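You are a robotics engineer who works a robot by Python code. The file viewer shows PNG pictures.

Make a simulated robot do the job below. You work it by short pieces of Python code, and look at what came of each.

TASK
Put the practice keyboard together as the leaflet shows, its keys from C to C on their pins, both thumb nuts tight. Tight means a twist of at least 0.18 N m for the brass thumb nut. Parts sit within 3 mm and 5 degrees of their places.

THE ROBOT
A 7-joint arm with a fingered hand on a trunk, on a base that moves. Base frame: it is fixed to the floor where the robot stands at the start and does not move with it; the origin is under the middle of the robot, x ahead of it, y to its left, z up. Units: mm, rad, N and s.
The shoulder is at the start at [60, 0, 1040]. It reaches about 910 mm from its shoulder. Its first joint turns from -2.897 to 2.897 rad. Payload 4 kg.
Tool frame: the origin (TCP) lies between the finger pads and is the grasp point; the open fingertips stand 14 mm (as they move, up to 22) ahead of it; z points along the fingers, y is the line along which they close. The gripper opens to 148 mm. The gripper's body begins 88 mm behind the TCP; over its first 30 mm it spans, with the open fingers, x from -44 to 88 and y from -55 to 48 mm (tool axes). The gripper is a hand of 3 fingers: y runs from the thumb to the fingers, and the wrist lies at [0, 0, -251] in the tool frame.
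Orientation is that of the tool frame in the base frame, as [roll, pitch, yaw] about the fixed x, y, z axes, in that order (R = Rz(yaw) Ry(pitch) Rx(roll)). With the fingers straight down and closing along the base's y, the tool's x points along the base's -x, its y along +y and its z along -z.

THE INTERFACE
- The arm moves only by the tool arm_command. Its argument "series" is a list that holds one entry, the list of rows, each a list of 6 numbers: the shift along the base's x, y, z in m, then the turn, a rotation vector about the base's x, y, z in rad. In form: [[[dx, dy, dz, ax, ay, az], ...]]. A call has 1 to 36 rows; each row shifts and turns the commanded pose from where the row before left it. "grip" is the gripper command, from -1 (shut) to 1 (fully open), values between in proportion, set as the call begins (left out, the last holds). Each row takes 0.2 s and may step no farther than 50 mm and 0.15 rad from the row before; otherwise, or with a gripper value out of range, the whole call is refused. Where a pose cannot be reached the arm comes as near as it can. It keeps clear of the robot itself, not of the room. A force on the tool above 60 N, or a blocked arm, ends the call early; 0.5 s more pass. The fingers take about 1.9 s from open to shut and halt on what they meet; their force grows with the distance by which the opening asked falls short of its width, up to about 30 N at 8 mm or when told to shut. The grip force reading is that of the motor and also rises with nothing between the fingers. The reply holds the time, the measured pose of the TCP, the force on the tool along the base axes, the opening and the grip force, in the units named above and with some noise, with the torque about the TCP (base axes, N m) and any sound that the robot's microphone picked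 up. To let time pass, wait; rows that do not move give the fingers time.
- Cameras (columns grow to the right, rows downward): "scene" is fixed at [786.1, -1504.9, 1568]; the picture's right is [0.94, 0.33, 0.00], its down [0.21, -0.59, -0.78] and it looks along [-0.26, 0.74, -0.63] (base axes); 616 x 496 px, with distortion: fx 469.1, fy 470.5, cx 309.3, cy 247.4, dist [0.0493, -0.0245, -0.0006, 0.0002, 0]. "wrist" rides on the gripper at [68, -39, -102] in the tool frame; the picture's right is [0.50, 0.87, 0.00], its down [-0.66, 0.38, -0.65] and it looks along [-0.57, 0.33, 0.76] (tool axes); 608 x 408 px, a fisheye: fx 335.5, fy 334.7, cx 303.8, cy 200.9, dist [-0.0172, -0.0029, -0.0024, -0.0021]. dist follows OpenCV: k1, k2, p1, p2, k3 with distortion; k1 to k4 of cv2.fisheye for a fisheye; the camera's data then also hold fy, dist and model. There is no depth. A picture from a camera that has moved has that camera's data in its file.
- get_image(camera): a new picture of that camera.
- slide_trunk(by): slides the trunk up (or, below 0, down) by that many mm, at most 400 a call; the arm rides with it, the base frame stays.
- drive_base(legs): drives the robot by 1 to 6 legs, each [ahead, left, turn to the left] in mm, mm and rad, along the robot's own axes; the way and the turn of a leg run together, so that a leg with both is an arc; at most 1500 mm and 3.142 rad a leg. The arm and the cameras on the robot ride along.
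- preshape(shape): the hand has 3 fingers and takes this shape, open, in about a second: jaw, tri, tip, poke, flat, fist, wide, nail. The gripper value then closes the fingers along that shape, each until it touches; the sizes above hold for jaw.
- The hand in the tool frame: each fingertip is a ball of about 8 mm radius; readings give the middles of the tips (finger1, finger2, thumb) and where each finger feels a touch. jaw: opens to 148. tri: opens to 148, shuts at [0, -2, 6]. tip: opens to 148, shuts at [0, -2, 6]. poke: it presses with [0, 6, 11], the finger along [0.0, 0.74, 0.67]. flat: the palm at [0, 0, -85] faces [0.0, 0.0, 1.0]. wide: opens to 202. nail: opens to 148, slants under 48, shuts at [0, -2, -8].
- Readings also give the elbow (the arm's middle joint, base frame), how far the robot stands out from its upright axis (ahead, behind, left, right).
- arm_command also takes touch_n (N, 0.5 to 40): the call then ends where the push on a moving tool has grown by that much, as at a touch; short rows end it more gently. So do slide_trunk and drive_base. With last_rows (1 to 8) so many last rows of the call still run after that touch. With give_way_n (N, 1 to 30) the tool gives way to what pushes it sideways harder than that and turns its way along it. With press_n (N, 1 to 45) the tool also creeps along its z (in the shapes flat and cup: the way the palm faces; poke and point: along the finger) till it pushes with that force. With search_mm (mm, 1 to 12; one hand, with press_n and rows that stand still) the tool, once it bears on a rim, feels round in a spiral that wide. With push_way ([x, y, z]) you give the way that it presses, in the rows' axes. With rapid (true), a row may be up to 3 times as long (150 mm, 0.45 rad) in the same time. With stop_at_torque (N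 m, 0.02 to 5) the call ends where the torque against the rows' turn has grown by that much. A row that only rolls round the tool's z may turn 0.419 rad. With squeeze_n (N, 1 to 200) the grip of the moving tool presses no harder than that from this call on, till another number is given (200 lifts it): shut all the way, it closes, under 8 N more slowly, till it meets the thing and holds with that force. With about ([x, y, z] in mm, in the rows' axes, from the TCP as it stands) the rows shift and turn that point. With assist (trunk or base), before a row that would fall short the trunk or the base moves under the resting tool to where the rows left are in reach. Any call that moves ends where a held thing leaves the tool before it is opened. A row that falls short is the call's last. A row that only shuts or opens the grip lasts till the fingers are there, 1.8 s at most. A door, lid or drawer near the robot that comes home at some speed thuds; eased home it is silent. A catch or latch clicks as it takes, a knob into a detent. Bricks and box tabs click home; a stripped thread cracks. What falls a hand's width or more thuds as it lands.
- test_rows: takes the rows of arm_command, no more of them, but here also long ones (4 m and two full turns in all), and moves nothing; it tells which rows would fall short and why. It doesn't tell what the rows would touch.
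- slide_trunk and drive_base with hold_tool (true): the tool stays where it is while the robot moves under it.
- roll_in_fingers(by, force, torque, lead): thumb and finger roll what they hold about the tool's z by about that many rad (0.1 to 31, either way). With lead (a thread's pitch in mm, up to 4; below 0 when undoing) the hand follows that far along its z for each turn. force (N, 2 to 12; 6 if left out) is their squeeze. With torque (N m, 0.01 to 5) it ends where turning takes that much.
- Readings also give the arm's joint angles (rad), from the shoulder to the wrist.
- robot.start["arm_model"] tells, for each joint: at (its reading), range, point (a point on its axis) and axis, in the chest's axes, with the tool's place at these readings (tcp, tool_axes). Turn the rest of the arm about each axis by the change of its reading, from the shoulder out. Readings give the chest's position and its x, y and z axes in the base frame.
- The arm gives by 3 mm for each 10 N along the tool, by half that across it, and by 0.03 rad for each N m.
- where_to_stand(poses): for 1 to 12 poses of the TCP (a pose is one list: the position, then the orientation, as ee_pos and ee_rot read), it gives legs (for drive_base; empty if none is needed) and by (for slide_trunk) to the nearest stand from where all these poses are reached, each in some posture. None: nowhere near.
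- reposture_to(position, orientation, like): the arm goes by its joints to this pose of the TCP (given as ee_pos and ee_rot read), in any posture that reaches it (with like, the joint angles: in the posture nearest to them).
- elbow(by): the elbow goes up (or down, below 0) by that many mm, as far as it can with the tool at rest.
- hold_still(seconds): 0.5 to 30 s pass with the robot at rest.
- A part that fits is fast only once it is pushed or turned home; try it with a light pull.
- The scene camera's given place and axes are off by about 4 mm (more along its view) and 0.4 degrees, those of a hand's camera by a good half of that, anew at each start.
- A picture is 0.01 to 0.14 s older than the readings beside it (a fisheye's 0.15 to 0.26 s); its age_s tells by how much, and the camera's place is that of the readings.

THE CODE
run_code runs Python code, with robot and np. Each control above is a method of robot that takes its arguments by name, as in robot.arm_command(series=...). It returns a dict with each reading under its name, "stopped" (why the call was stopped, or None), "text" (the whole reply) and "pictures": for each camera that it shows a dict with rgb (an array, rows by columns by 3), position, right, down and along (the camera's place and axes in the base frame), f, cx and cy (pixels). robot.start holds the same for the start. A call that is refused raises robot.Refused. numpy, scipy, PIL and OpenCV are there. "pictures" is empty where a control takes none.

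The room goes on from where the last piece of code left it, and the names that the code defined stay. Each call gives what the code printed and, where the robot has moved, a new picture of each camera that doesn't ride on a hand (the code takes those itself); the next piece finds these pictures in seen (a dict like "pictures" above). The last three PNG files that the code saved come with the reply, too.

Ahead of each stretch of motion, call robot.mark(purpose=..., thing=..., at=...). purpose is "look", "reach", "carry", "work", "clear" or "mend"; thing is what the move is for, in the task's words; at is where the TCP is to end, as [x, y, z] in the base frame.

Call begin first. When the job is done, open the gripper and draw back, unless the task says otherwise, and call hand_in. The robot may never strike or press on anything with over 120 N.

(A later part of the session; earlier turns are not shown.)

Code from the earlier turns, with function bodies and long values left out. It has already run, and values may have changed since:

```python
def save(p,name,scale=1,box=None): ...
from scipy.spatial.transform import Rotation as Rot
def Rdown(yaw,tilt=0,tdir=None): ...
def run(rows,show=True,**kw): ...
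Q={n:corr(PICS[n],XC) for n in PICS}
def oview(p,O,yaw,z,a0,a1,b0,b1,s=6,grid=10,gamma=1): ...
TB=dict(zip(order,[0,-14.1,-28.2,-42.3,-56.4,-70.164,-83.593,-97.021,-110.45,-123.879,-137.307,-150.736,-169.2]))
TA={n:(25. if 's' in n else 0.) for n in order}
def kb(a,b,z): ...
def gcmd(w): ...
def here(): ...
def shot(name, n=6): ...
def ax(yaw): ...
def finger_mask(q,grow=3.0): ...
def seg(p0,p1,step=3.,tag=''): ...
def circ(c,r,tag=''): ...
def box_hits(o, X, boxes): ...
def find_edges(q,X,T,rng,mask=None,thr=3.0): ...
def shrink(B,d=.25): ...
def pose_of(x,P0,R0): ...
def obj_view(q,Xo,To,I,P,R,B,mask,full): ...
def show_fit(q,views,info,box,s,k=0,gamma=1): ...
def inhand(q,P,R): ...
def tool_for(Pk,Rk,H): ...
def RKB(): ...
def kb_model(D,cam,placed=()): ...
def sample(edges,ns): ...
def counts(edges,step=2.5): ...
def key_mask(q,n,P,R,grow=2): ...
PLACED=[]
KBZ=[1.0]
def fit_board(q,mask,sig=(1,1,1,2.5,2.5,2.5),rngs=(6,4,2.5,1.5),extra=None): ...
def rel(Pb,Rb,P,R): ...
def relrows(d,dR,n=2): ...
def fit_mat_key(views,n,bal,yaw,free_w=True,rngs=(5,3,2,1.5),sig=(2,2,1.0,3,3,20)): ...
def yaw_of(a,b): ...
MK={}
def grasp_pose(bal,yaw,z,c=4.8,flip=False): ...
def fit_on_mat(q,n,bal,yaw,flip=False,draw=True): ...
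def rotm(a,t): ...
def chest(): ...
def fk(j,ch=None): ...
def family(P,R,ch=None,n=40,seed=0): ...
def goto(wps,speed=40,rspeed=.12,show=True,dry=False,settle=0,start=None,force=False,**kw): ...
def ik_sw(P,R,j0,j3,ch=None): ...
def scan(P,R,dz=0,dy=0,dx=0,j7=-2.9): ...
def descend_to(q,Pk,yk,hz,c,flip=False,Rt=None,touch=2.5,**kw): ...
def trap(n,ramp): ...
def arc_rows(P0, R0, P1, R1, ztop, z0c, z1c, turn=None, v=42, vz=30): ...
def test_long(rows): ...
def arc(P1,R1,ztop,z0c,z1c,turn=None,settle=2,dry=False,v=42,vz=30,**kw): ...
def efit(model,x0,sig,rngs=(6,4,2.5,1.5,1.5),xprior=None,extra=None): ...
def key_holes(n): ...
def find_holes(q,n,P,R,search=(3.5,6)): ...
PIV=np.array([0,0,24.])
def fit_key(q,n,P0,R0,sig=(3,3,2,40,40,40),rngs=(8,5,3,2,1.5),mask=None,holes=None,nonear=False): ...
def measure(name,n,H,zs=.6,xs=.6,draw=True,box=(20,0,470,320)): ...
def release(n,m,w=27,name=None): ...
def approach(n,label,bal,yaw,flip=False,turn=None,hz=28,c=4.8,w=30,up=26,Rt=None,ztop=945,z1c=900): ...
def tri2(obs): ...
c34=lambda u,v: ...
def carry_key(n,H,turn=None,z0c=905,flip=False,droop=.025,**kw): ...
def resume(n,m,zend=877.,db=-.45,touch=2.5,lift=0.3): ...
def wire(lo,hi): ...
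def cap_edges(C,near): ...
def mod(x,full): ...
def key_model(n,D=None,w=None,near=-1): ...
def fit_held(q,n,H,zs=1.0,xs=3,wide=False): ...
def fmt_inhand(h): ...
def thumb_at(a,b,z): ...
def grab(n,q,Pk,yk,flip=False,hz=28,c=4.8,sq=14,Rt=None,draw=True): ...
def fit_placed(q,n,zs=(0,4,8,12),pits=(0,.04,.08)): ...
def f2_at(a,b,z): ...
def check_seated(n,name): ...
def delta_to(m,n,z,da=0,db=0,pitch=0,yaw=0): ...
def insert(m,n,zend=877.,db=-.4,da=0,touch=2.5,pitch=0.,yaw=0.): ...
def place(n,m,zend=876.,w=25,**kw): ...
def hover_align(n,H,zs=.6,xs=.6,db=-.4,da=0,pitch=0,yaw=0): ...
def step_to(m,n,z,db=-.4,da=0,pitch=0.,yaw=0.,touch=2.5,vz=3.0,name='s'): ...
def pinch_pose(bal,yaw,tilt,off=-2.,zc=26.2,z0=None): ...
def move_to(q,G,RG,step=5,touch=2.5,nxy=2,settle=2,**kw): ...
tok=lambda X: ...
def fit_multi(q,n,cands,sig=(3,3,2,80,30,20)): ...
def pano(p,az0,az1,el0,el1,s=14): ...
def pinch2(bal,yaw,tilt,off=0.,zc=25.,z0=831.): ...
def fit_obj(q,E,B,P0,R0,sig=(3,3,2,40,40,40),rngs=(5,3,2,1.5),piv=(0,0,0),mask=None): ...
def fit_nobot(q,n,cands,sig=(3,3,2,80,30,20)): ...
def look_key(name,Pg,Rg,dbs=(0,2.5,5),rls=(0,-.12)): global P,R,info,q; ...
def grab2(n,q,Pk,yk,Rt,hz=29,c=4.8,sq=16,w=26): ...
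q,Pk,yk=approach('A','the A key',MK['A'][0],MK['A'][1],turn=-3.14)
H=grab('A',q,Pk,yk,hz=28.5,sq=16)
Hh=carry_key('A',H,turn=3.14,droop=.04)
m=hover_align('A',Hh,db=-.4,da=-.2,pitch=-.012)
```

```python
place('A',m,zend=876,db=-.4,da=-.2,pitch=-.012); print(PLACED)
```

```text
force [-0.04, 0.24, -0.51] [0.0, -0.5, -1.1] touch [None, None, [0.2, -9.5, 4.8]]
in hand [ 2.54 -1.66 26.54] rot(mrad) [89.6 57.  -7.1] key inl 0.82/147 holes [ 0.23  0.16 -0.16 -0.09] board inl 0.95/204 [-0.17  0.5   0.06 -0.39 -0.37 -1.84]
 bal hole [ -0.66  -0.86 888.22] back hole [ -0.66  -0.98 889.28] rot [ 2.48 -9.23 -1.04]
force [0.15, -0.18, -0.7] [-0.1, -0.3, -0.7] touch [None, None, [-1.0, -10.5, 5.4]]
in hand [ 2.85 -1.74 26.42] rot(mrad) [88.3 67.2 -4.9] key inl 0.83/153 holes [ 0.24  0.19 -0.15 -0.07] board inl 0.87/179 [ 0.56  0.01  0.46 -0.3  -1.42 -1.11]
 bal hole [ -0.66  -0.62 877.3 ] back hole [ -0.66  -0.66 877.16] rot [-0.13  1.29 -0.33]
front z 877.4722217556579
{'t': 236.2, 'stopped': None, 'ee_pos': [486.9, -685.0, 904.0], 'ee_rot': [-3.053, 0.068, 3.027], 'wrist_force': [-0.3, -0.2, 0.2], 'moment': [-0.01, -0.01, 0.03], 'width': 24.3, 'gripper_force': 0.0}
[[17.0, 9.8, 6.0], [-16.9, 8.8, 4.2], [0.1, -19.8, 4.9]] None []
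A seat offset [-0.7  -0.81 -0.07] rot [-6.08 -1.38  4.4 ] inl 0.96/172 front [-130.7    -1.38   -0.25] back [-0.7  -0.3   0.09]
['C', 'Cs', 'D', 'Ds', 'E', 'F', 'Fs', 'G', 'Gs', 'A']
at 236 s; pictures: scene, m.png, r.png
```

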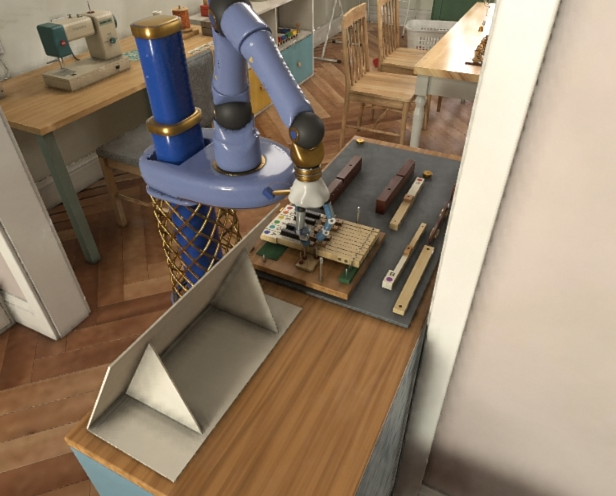

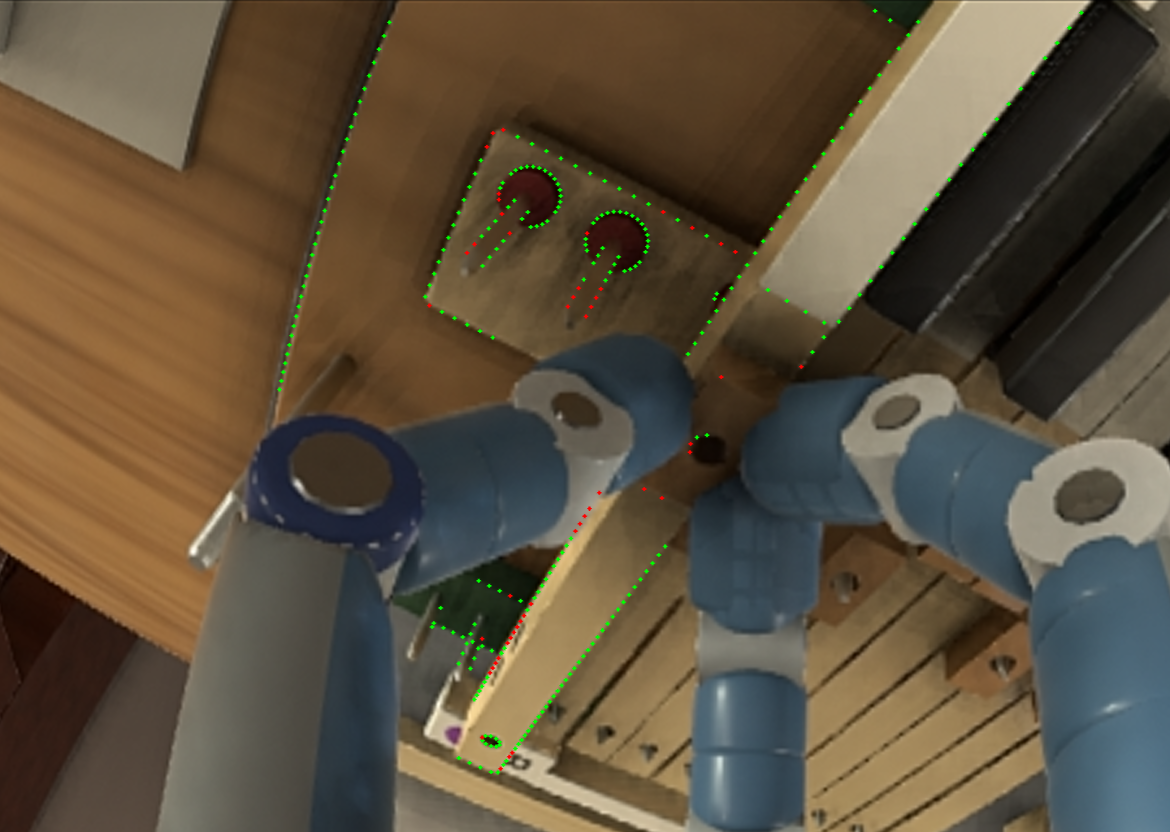

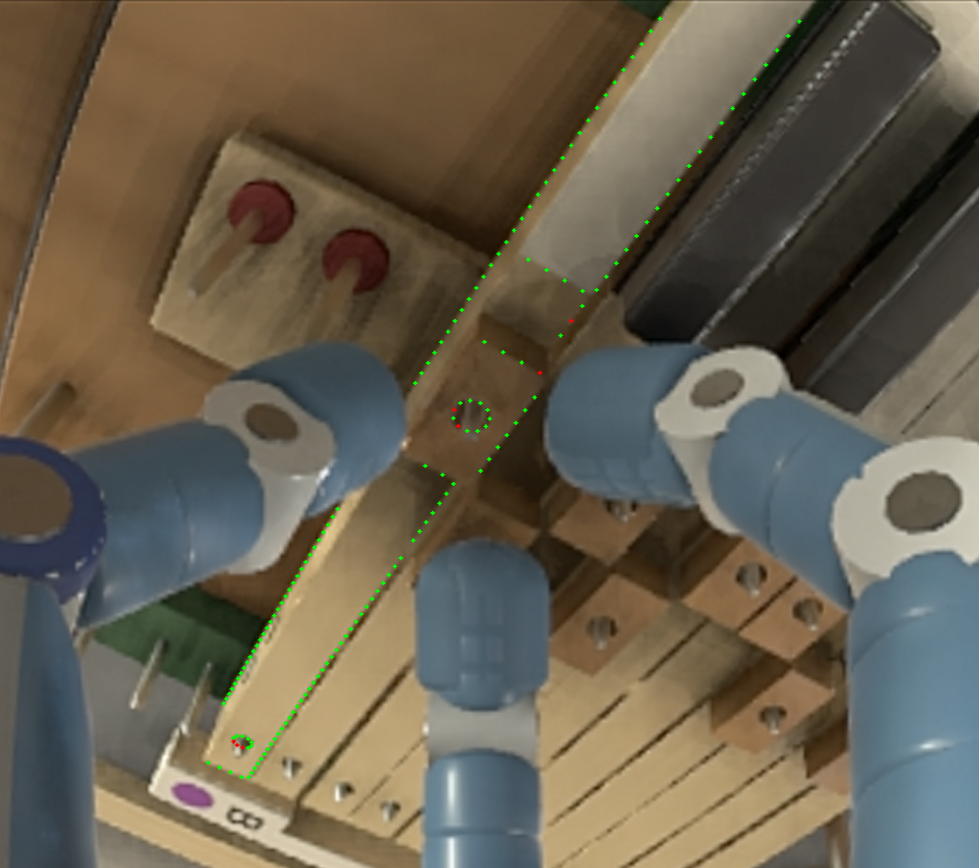

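```python
bal5=np.array([812.6,-209.]); y5=-1.68
for nm in ['Gs_win','Gs_push','D_high']:
    P,R,info=fit_nobot(Q[nm],'As',[(np.r_[bal5,831]+db*ax(y5)[1]+da*ax(y5)[0],Rot.from_euler('z',y5)) for db in (-3,0,3) for da in (-3,0,3)],sig=(3,3,.5,3,3,20)); print(nm,P,R.as_euler('xyz')[2],info['inl'],info['n'],info['score'])
def straddle(bal,yaw,tilt,zc=26.8,da=3.5):
    R=Rdown(yaw,tilt,yaw+np.pi/2); mid=np.r_[bal[:2],831+zc]+da*ax(yaw)[0]
    return mid-R.apply([0,15,6.]),R
G,RG=straddle(bal5,y5,.125); print(G)
arc(G+[0,0,28],RG,950,935,915,-1.57,dry=True)
```

```text
Gs_win [ 812.74 -209.71  830.88] -1.6711818729416086 0.9555555555555556 45 47.353771177373744
Gs_push [ 813.55 -208.58  830.77] -1.6719558699483854 0.9772727272727273 44 37.64378427030917
D_high [ 814.09 -207.8   831.09] -1.6702407653634308 0.9090909090909091 121 119.91169171104607
[ 796.68 -210.78  861.88]
20 every row is in reach
fingertips at the last pose, as now bent (base frame): [[808.0, -194.0, 885.0], [805.0, -228.0, 885.0], [777.0, -208.0, 881.0]]
at 236 s; pictures: scene
```

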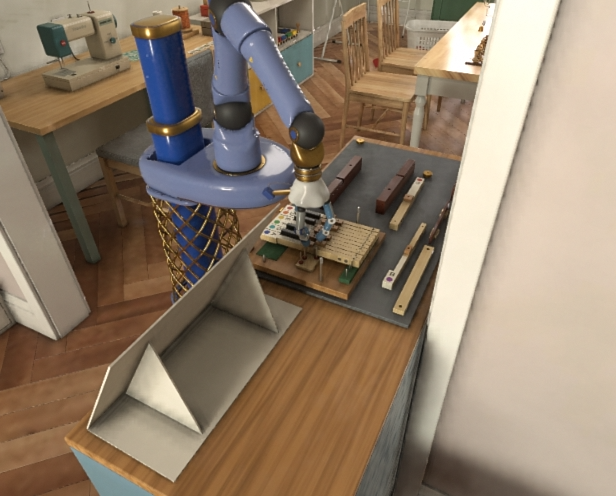

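```python
bal5=np.array([813.6,-208.4]); y5=-1.671; G,RG=straddle(bal5,y5,.125)
robot.mark(purpose='reach',thing='the A# key',at=G.tolist())
arc(G+[0,0,30],RG,950,935,915,-1.55,grip=gcmd(30))
q=shot('As_pre'); P,R,info=fit_nobot(q,'As',[(np.r_[bal5,831]+db*ax(y5)[1],Rot.from_euler('z',y5)) for db in (-2,0,2)],sig=(3,3,.8,3,3,20)); print(P,R.as_euler('xyz')[2],info['inl'],info['n'],info['score']); print('tips',tok(q['tips']))
save(show_fit(q,info['views'],info,(0,0,608,408),2.4,gamma=.8),'m.png')
save(np.vstack([oview(q,P,R.as_euler('xyz')[2],z,-70,160,-50,20,s=6,grid=10,gamma=.7) for z in (868,831)]),'a.png')
```

```text
{'t': 240.9, 'stopped': None, 'ee_pos': [796.0, -210.1, 888.7], 'ee_rot': [3.019, -0.003, 1.471], 'wrist_force': [-0.6, -0.1, 0.2], 'moment': [0.01, 0.03, 0.01], 'width': 29.5, 'gripper_force': 0.1}
rows 22 err [-1.01  0.46 -2.21] [3.4 3.2 1. ] j [-0.321, 1.161, 0.126, 0.524, -0.157, 1.346, 0.379] tips [[19.5, 10.5, 6.7], [-19.7, 12.8, 6.0], [0.3, -23.4, 5.7]] None
[ 813.46 -207.86  829.98] -1.6708912893455916 0.900709219858156 141 125.8828611603031
tips [[-15.8  -5.3  54.4]
 [ 23.4  -3.   55.2]
 [  3.4 -39.   51.2]]
at 241 s; pictures: scene, m.png, a.png
```

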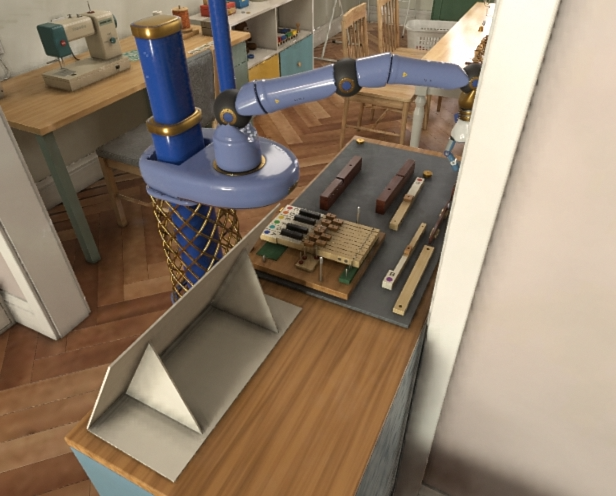

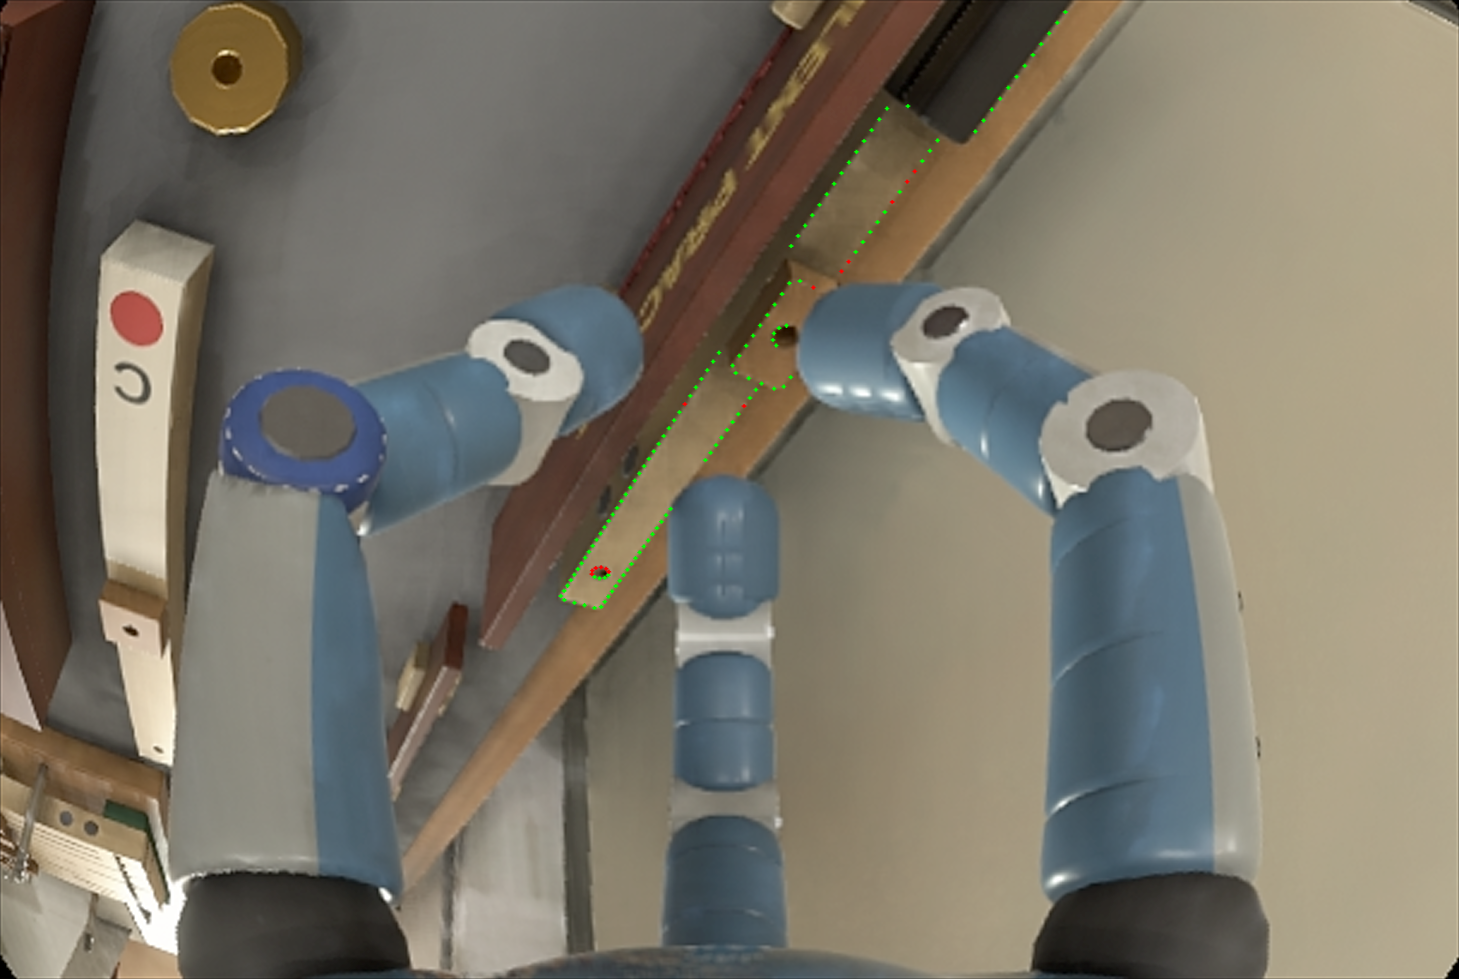

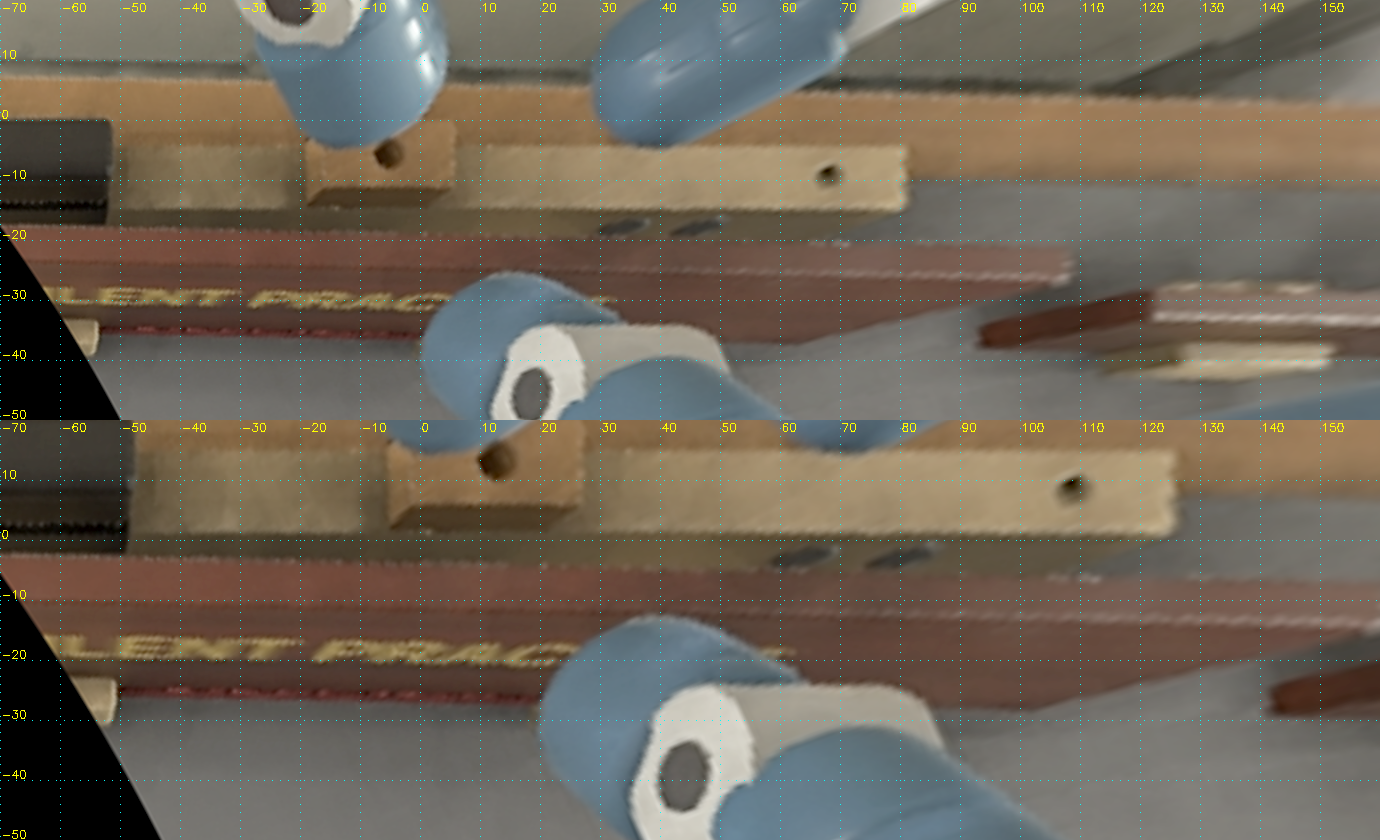

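```python
Pk6=P.copy(); yk6=R.as_euler('xyz')[2]; Rk6=Rot.from_euler('z',yk6); ea,eb=ax(yk6)
robot.mark(purpose='work',thing='the A# key',at=(here()[0]+125*ea+[0,0,-28]).tolist())
rows=relrows(.7*eb+[0,0,-27.6],Rot.identity(),5)
r=run(rows+[[0]*6]*1,grip=gcmd(44),touch_n=2.5); print(r.get('mean force'),r['fingertips'],r.get('touch'))
q=shot('As_low'); P,R,info=fit_nobot(q,'As',[(Pk6,Rk6)],sig=(3,3,.8,3,3,20)); print(Rk6.inv().apply(P-Pk6),R.as_euler('xyz')[2],info['inl'],info['n'],info['score']); print('tips',tok(q['tips']))
save(show_fit(q,info['views'],info,(130,0,480,310),3,gamma=.8),'m.png')
```

```text
{'t': 242.4, 'stopped': None, 'ee_pos': [798.8, -209.5, 863.4], 'ee_rot': [3.021, -0.003, 1.471], 'wrist_force': [0.1, 0.9, -0.2], 'moment': [0.01, 0.01, 0.03], 'width': 42.9, 'gripper_force': 0.1}
None [[26.3, 14.8, 6.0], [-26.3, 15.5, 5.9], [0.4, -29.6, 6.4]] None
[ 0.07  0.6  -0.21] -1.6721531220558983 0.8671328671328671 143 129.16119068501501
tips [[-23.2   0.2  29.9]
 [ 29.4   1.   29.9]
 [  2.8 -43.8  24. ]]
at 242 s; pictures: scene, m.png
```

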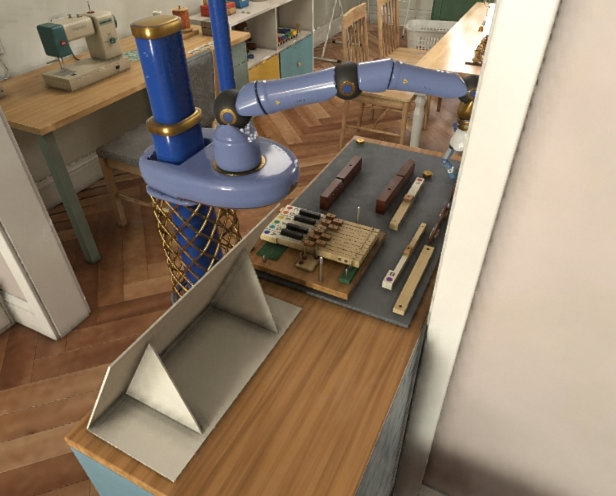

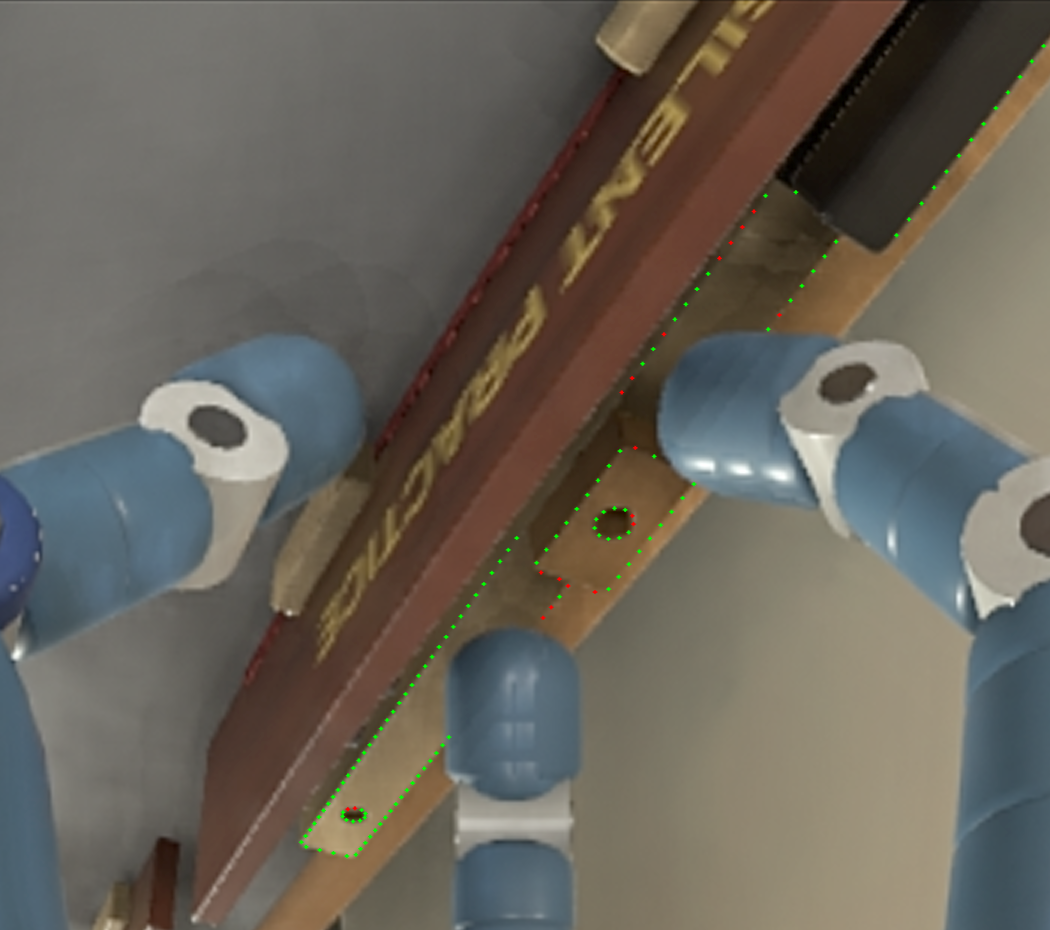

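```python
rows=relrows(-.6*eb+[0,0,-2.4],Rot.identity(),1)+relrows(4*ea,Rot.identity(),1)+relrows(55*ea,Rot.identity(),8)
r=run(rows+[[0]*6]*2,touch_n=4); print(r.get('mean force'),r['fingertips'],r.get('touch'))
q=shot('As_sl1'); P,R,info=fit_nobot(q,'As',[(Pk6+da*ea,Rot.from_euler('z',yk6+dy)) for da in (52,55,58) for dy in (0,.02,-.02)],sig=(3,3,1.5,20,3,20)); print(Rk6.inv().apply(P-Pk6),R.as_euler('xyz')-[0,0,yk6],info['inl'],info['n'],info['score']); print('tips',tok(q['tips']))
save(show_fit(q,info['views'],info,(130,0,480,310),3,gamma=.8),'m.png')
```

```text
{'t': 245.5, 'stopped': None, 'ee_pos': [790.9, -269.6, 861.9], 'ee_rot': [3.019, -0.005, 1.471], 'wrist_force': [1.0, 1.2, 1.2], 'moment': [0.02, 0.03, 0.03], 'width': 43.8, 'gripper_force': 0.0}
[0.15, 0.35, 1.28] [[26.3, 14.8, 6.0], [-26.3, 15.5, 5.9], [0.4, -29.6, 6.4]] [[23.9, 11.9, 12.3], None, None]
[56.98 -1.14  1.71] [-0. -0.  0.] 0.835820895522388 134 121.38770891875296
tips [[-19.9  -0.1  26. ]
 [ 32.7   0.6  25.8]
 [  6.  -44.1  19.9]]
at 246 s; pictures: scene, m.png
```

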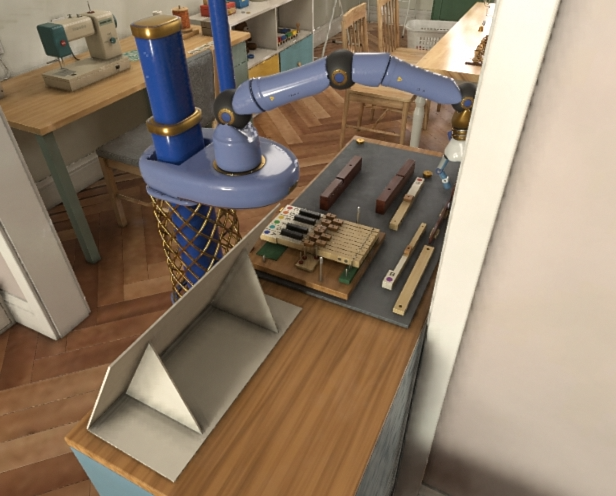

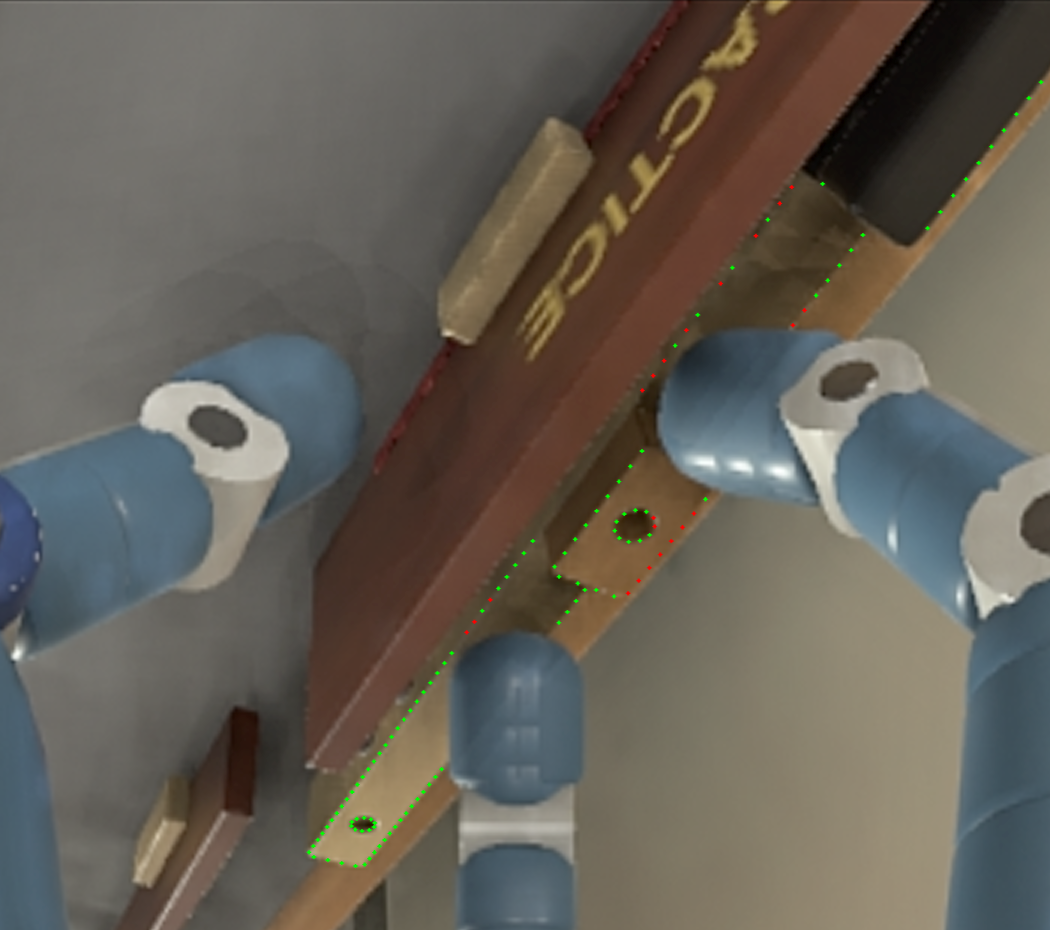

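```python
rows=relrows(66*ea+[0,0,.3],Rot.identity(),9)
r=run(rows+[[0]*6]*2,touch_n=4); print(r.get('mean force'),r['fingertips'],r.get('touch'))
q=shot('As_sl2'); P,R,info=fit_nobot(q,'As',[(Pk6+da*ea-eb+[0,0,1.3],Rot.from_euler('z',yk6+dy)) for da in (120,123,126) for dy in (0,.02,-.02)],sig=(3,3,1.5,20,3,20)); print(Rk6.inv().apply(P-Pk6),R.as_euler('xyz')-[0,0,yk6],info['inl'],info['n'],info['score']); print('tips',tok(q['tips']))
save(show_fit(q,info['views'],info,(130,0,480,310),3,gamma=.8),'m.png')
save(np.vstack([oview(q,P,R.as_euler('xyz')[2],z,-60,110,-50,20,s=7,grid=10,gamma=.7) for z in (872,831)]),'a.png')
```

```text
{'t': 248.7, 'stopped': None, 'ee_pos': [785.0, -333.5, 861.0], 'ee_rot': [3.019, -0.005, 1.471], 'wrist_force': [0.3, 0.1, 1.6], 'moment': [0.04, -0.03, -0.02], 'width': 43.7, 'gripper_force': 0.1}
[-0.23, 0.68, 0.92] [[26.3, 14.8, 6.0], [-26.3, 15.5, 5.9], [0.4, -29.6, 6.4]] [[25.0, 11.6, 11.8], None, None]
[120.81  -1.2    1.51] [-0.   -0.   -0.01] 0.8188405797101449 138 123.34983414924224
tips [[-19.4   0.6  25.5]
 [ 33.2   1.6  25.4]
 [  6.8 -43.3  19.5]]
at 249 s; pictures: scene, m.png, a.png
```

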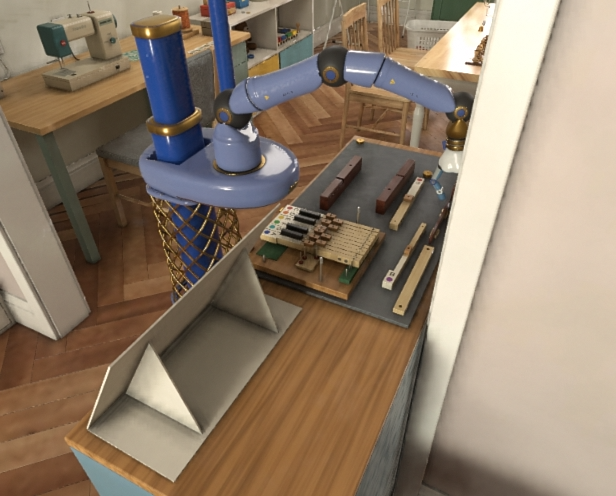

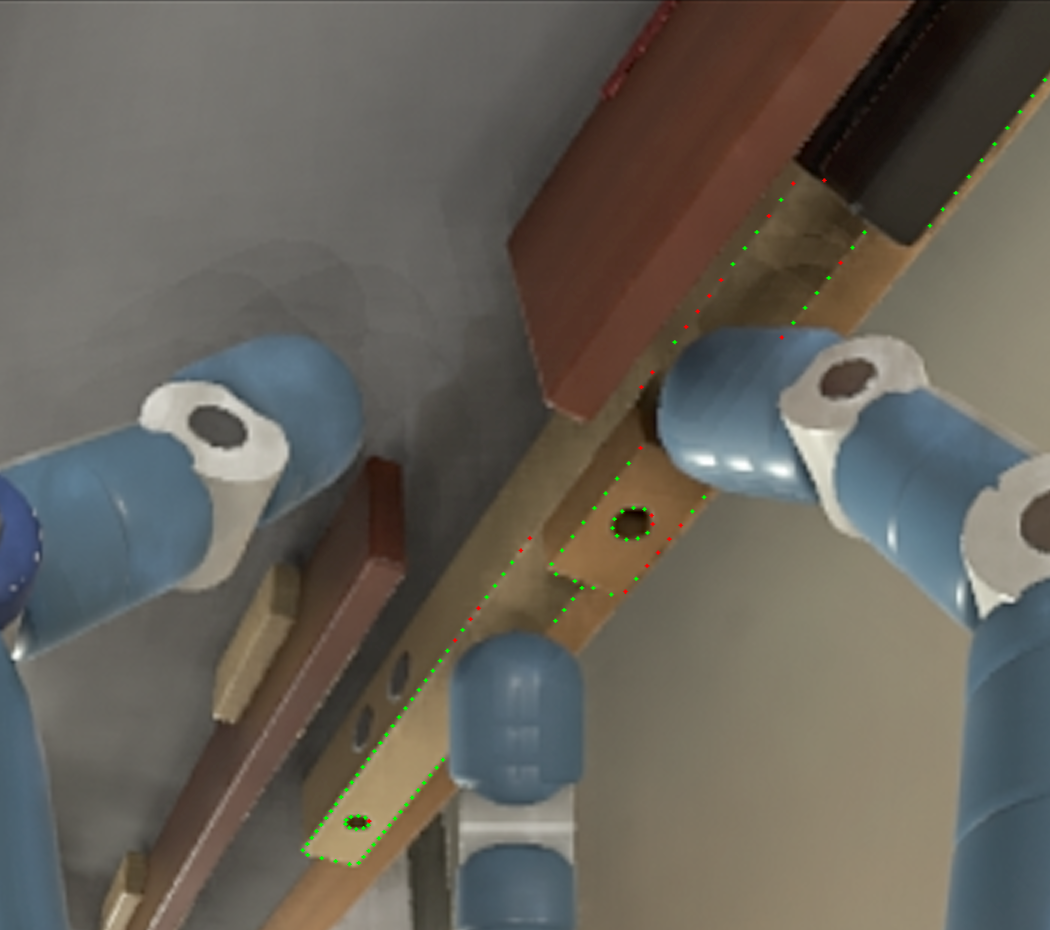

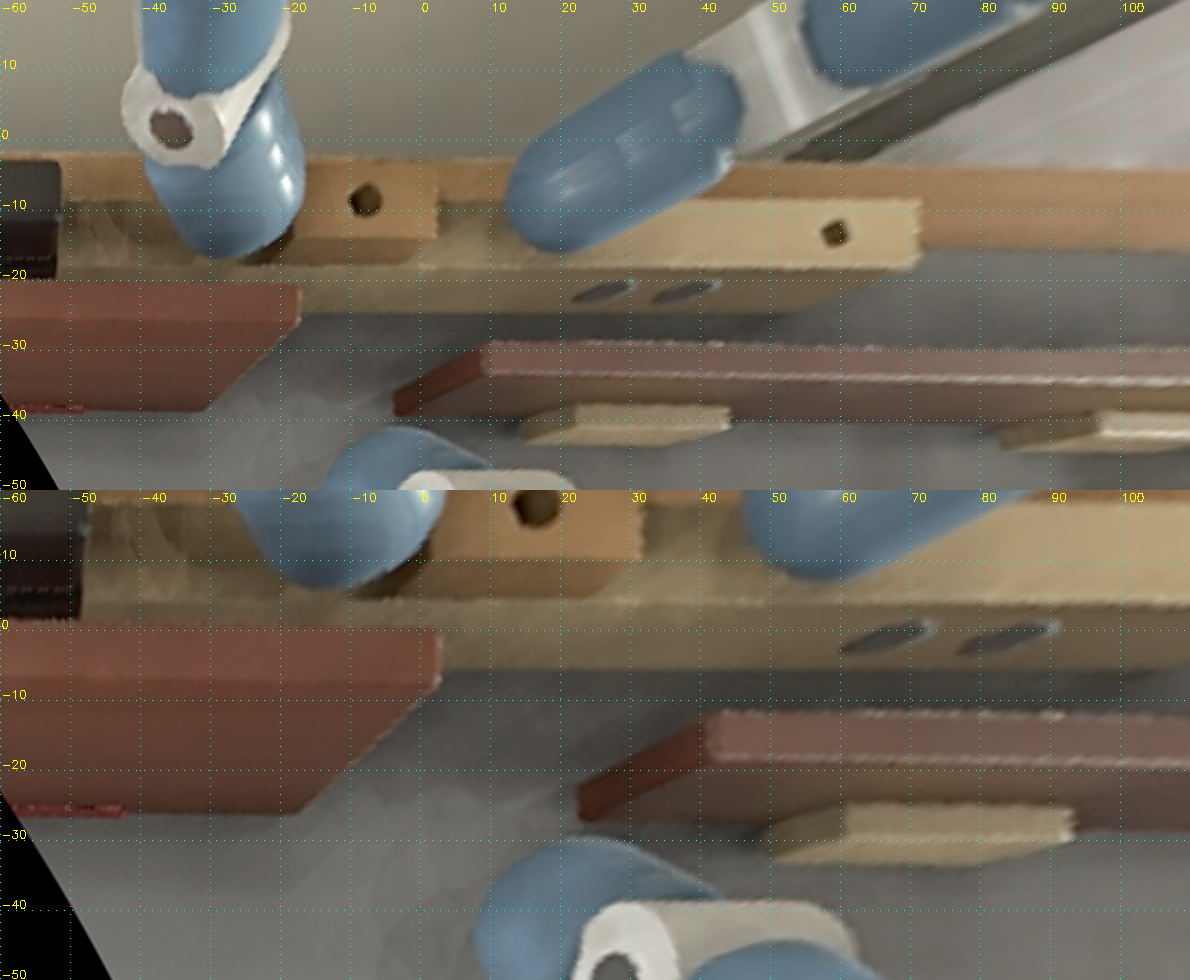

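```python
Pk7=P.copy(); yk7=R.as_euler('xyz')[2]; ea,eb=ax(yk7); Rt=Rdown(yk7,.075,yk7+np.pi/2)
G,_=grasp_pose(Pk7,yk7,Pk7[2]+28.8,4.6)
robot.mark(purpose='reach',thing='the A# key',at=G.tolist())
P0,R0=q['P'],q['R']; d=G-P0; dR=Rt*R0.inv()
rows=relrows(-3*ea+[0,0,3],Rot.identity(),1)+relrows(d+3*ea+[0,0,1],dR,3)
print(robot.test_rows(series=[rows+[[0,0,-.004,0,0,0]]])['text'])
r=run(rows+[[0]*6]*2); print(r.get('touch'))
q=shot('As_pre2'); P,R,info=fit_nobot(q,'As',[(Pk7,Rot.from_euler('z',yk7))],sig=(3,3,1,5,3,20)); print(P-Pk7,info['inl'],info['score']); print('tips',tok(q['tips']))
H=grab2('As',q,P,R.as_euler('xyz')[2],Rt,hz=28.8,c=4.6,w=30)
```

```text
every row is in reach
fingertips at the last pose, as now bent (base frame): [[823.0, -305.0, 856.0], [817.0, -357.0, 856.0], [775.0, -326.0, 853.0]]
{'t': 250.0, 'stopped': None, 'ee_pos': [802.9, -328.6, 864.9], 'ee_rot': [3.066, 0.006, 1.466], 'wrist_force': [0.5, 0.3, -0.6], 'moment': [-0.03, 0.02, 0.01], 'width': 43.5, 'gripper_force': 0.0}
None
[-0.67 -0.9  -0.33] 0.9430379746835443 152.50577825737176
tips [[-27.   18.7  29. ]
 [ 25.6  19.4  29.3]
 [ -1.  -25.5  25.4]]
{'t': 251.2, 'stopped': None, 'ee_pos': [804.7, -329.8, 858.2], 'ee_rot': [3.07, -0.004, 1.462], 'wrist_force': [-0.7, -0.1, 0.2], 'moment': [0.0, -0.01, 0.03], 'width': 29.4, 'gripper_force': 0.1}
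[0.06, 0.19, -0.06] [[18.9, 11.0, 6.9], [-19.9, 10.9, 5.8], [0.3, -23.4, 6.0]] None
in hand [ 0.63 -6.72 28.73] rot(mrad) [-70.1  -4.6  -0.6] inl 0.94
{'t': 252.3, 'stopped': None, 'ee_pos': [804.7, -329.7, 858.1], 'ee_rot': [3.07, -0.002, 1.462], 'wrist_force': [0.1, -0.4, -0.6], 'moment': [-0.02, -0.04, 0.0], 'width': 15.3, 'gripper_force': 11.2}
[[6.9, 8.3, 3.7], [-9.0, 9.7, 3.8], [-0.3, -15.0, 5.5]] [[6.3, 1.6, 4.2], [-8.4, 4.3, 4.5], [0.6, -9.7, 5.7]]
in hand [ 2.68 -4.84 27.3 ] rot(mrad) [-34.7   5.2  55.4] inl 0.93 [ 0.05  0.   -0.04 -0.02] world rpy [ 0.04  0.   -1.62]
at 252 s; pictures: scene, g.png
```

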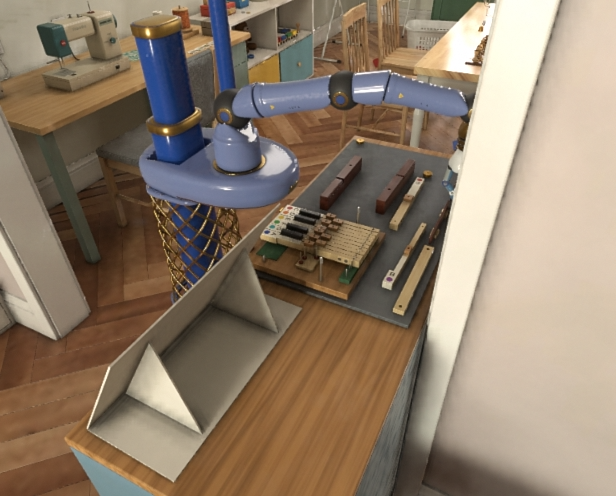

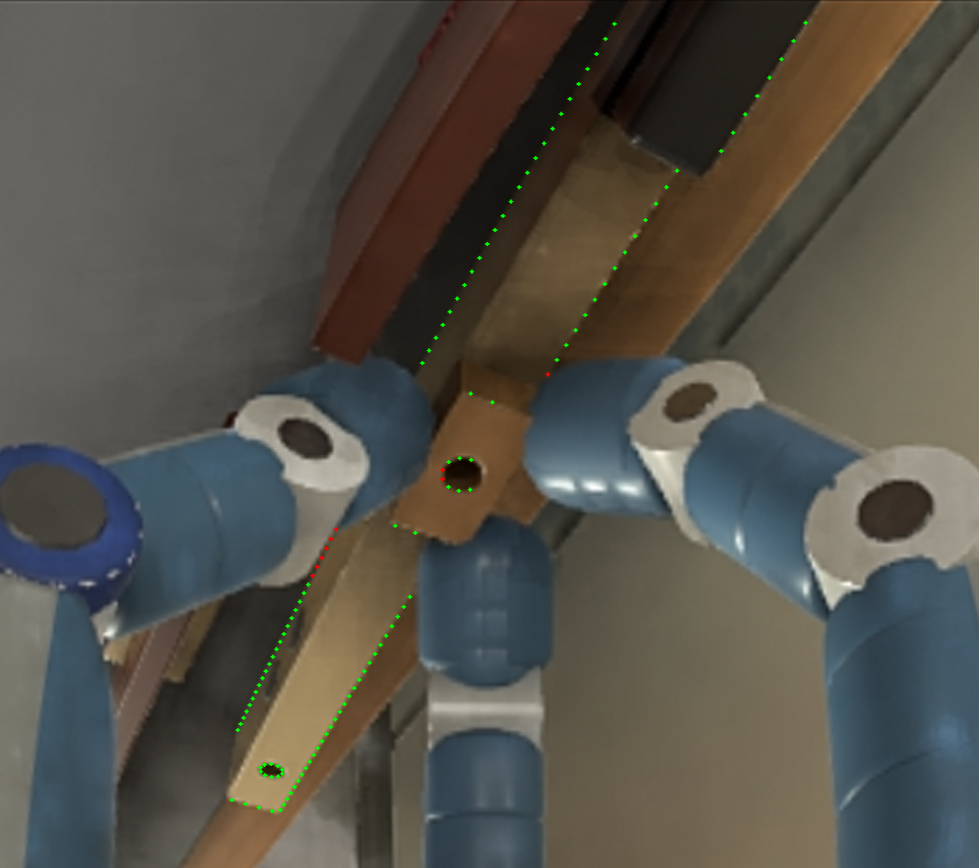

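```python
Hh=carry_key('As',H,turn=1.5,droop=.02); m=hover_align('As',Hh,zs=1.,xs=1.,db=-.4,da=.5,pitch=-.012)
```

```text
Traceback (most recent call last):
  File "code125", line 1, in <module>
    Hh=carry_key('As',H,turn=1.5,droop=.02); m=hover_align('As',Hh,zs=1.,xs=1.,db=-.4,da=.5,pitch=-.012)
  File "code59", line 11, in carry_key
    arc(Pt,Rt,962,z0c+28,948,turn,**kw); return Hh
    ~~~^^^^^^^^^^^^^^^^^^^^^^^^^^^^^^^^
  File "code50", line 35, in arc
    if 'every row is in reach' not in t: raise RuntimeError(t)
                                         ^^^^^^^^^^^^^^^^^^^^^
RuntimeError: would fall short: row 4 (row 4: the arm is stretched; short by 11.0 mm and 0.0 rad; another posture of the arm reaches the last pose; with assist the robot looks for a place from which the rows are in reach)
fingertips at the last pose, as now bent (base frame): [[507.0, -692.0, 927.0], [523.0, -694.0, 926.0], [510.0, -716.0, 923.0]]
at 252 s; pictures: scene
```

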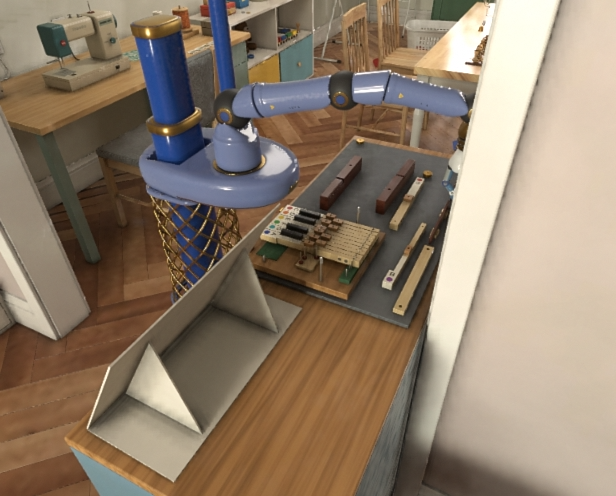

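```python
def arc_from(pre,P1,R1,ztop,z0c,z1c,turn,settle=2,v=42,vz=30,dry=False,**kw):
    P0,R0=here(); rows=[]
    for d,dR,n in pre:
        rows+=relrows(np.array(d,float),dR,n); P0=P0+d; R0=dR*R0
    rows+=arc_rows(P0,R0,P1,R1,ztop,z0c,z1c,turn,v,vz); t=test_long(rows)
    if dry: print(len(rows),t); return
    if 'every row is in reach' not in t: raise RuntimeError(t)
    r=run(rows+[[0]*6]*settle,**kw); P,R=here(); print('rows',len(rows),'err',P-P1,np.round((R*R1.inv()).as_rotvec()*1000,1),'j',r['joint angles'],'tips',r['fingertips'],r.get('touch')); return r
n='As'; Rh=H[1]*Rot.from_rotvec([0,.02,0]); g=H[0]+H[1].apply(PIV)+[0,-.5,.4]; Hh=(g-Rh.apply(PIV),Rh)
Pt,Rt=tool_for(kb(TA[n],TB[n],900+KBZ[0]),RKB(),Hh)
tl=lambda a:Rot.from_rotvec(a*np.array([np.sin(yk7+np.pi/2),-np.cos(yk7+np.pi/2),0]))
pre=[([0,0,12],Rot.identity(),1),([0,0,42],tl(.05),2)]
arc_from(pre,Pt,Rt,962,912,948,1.5,dry=True)
```

```text
19 every row is in reach
fingertips at the last pose, as now bent (base frame): [[507.0, -692.0, 927.0], [523.0, -694.0, 926.0], [510.0, -716.0, 923.0]]
at 252 s; pictures: scene
```

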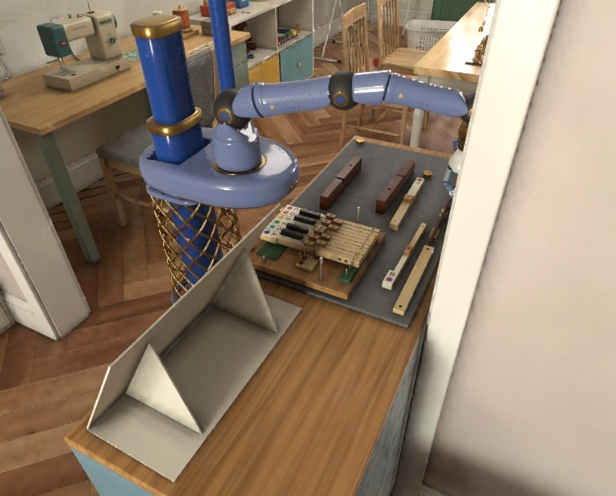

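```python
robot.mark(purpose='carry',thing='the A# key',at=(Pt-[0,0,24]).tolist())
arc_from(pre,Pt,Rt,962,912,948,1.5); m=hover_align('As',Hh,zs=1.,xs=1.,db=-.4,da=.5,pitch=-.012)
```

```text
{'t': 256.8, 'stopped': None, 'ee_pos': [512.3, -700.5, 928.6], 'ee_rot': [3.101, 0.019, 2.971], 'wrist_force': [0.0, 0.4, -1.2], 'moment': [-0.02, -0.03, -0.04], 'width': 15.3, 'gripper_force': 16.1}
rows 19 err [0.72 0.32 0.23] [5.  3.7 5. ] j [0.962, 0.593, 0.464, 1.531, -0.237, 1.082, -1.967] tips [[7.0, 6.0, 3.3], [-6.8, 5.4, 2.8], [0.0, -15.6, 6.4]] [[7.0, 2.0, 5.1], [-6.4, 1.5, 5.9], [0.0, -11.8, 6.2]]
in hand [ 1.59 -4.32 27.29] rot(mrad) [ 43.  -12.5  19.9] key inl 0.72/130 holes [ 0.11  0.03 -0.05 -0.  ] board inl 0.90/184 [-0.14  0.39  1.32 -0.6  -0.63 -1.09]
 bal hole [  2.25   1.24 899.35] back hole [  2.16  -1.49 902.29] rot [ 82.74 -33.93 -28.97]
in hand [ 1.63 -4.33 27.24] rot(mrad) [ 42.9 -11.8  19.8] key inl 0.71/126 holes [ 0.13  0.07 -0.01 -0.  ] board inl 0.92/173 [ 0.11  1.22  0.76 -0.43 -0.53 -2.44]
 bal hole [  1.22  -1.05 896.2 ] back hole [  1.2   -1.38 897.75] rot [ -0.54 -17.18  -3.68]
at 258 s; pictures: scene, m.png
```

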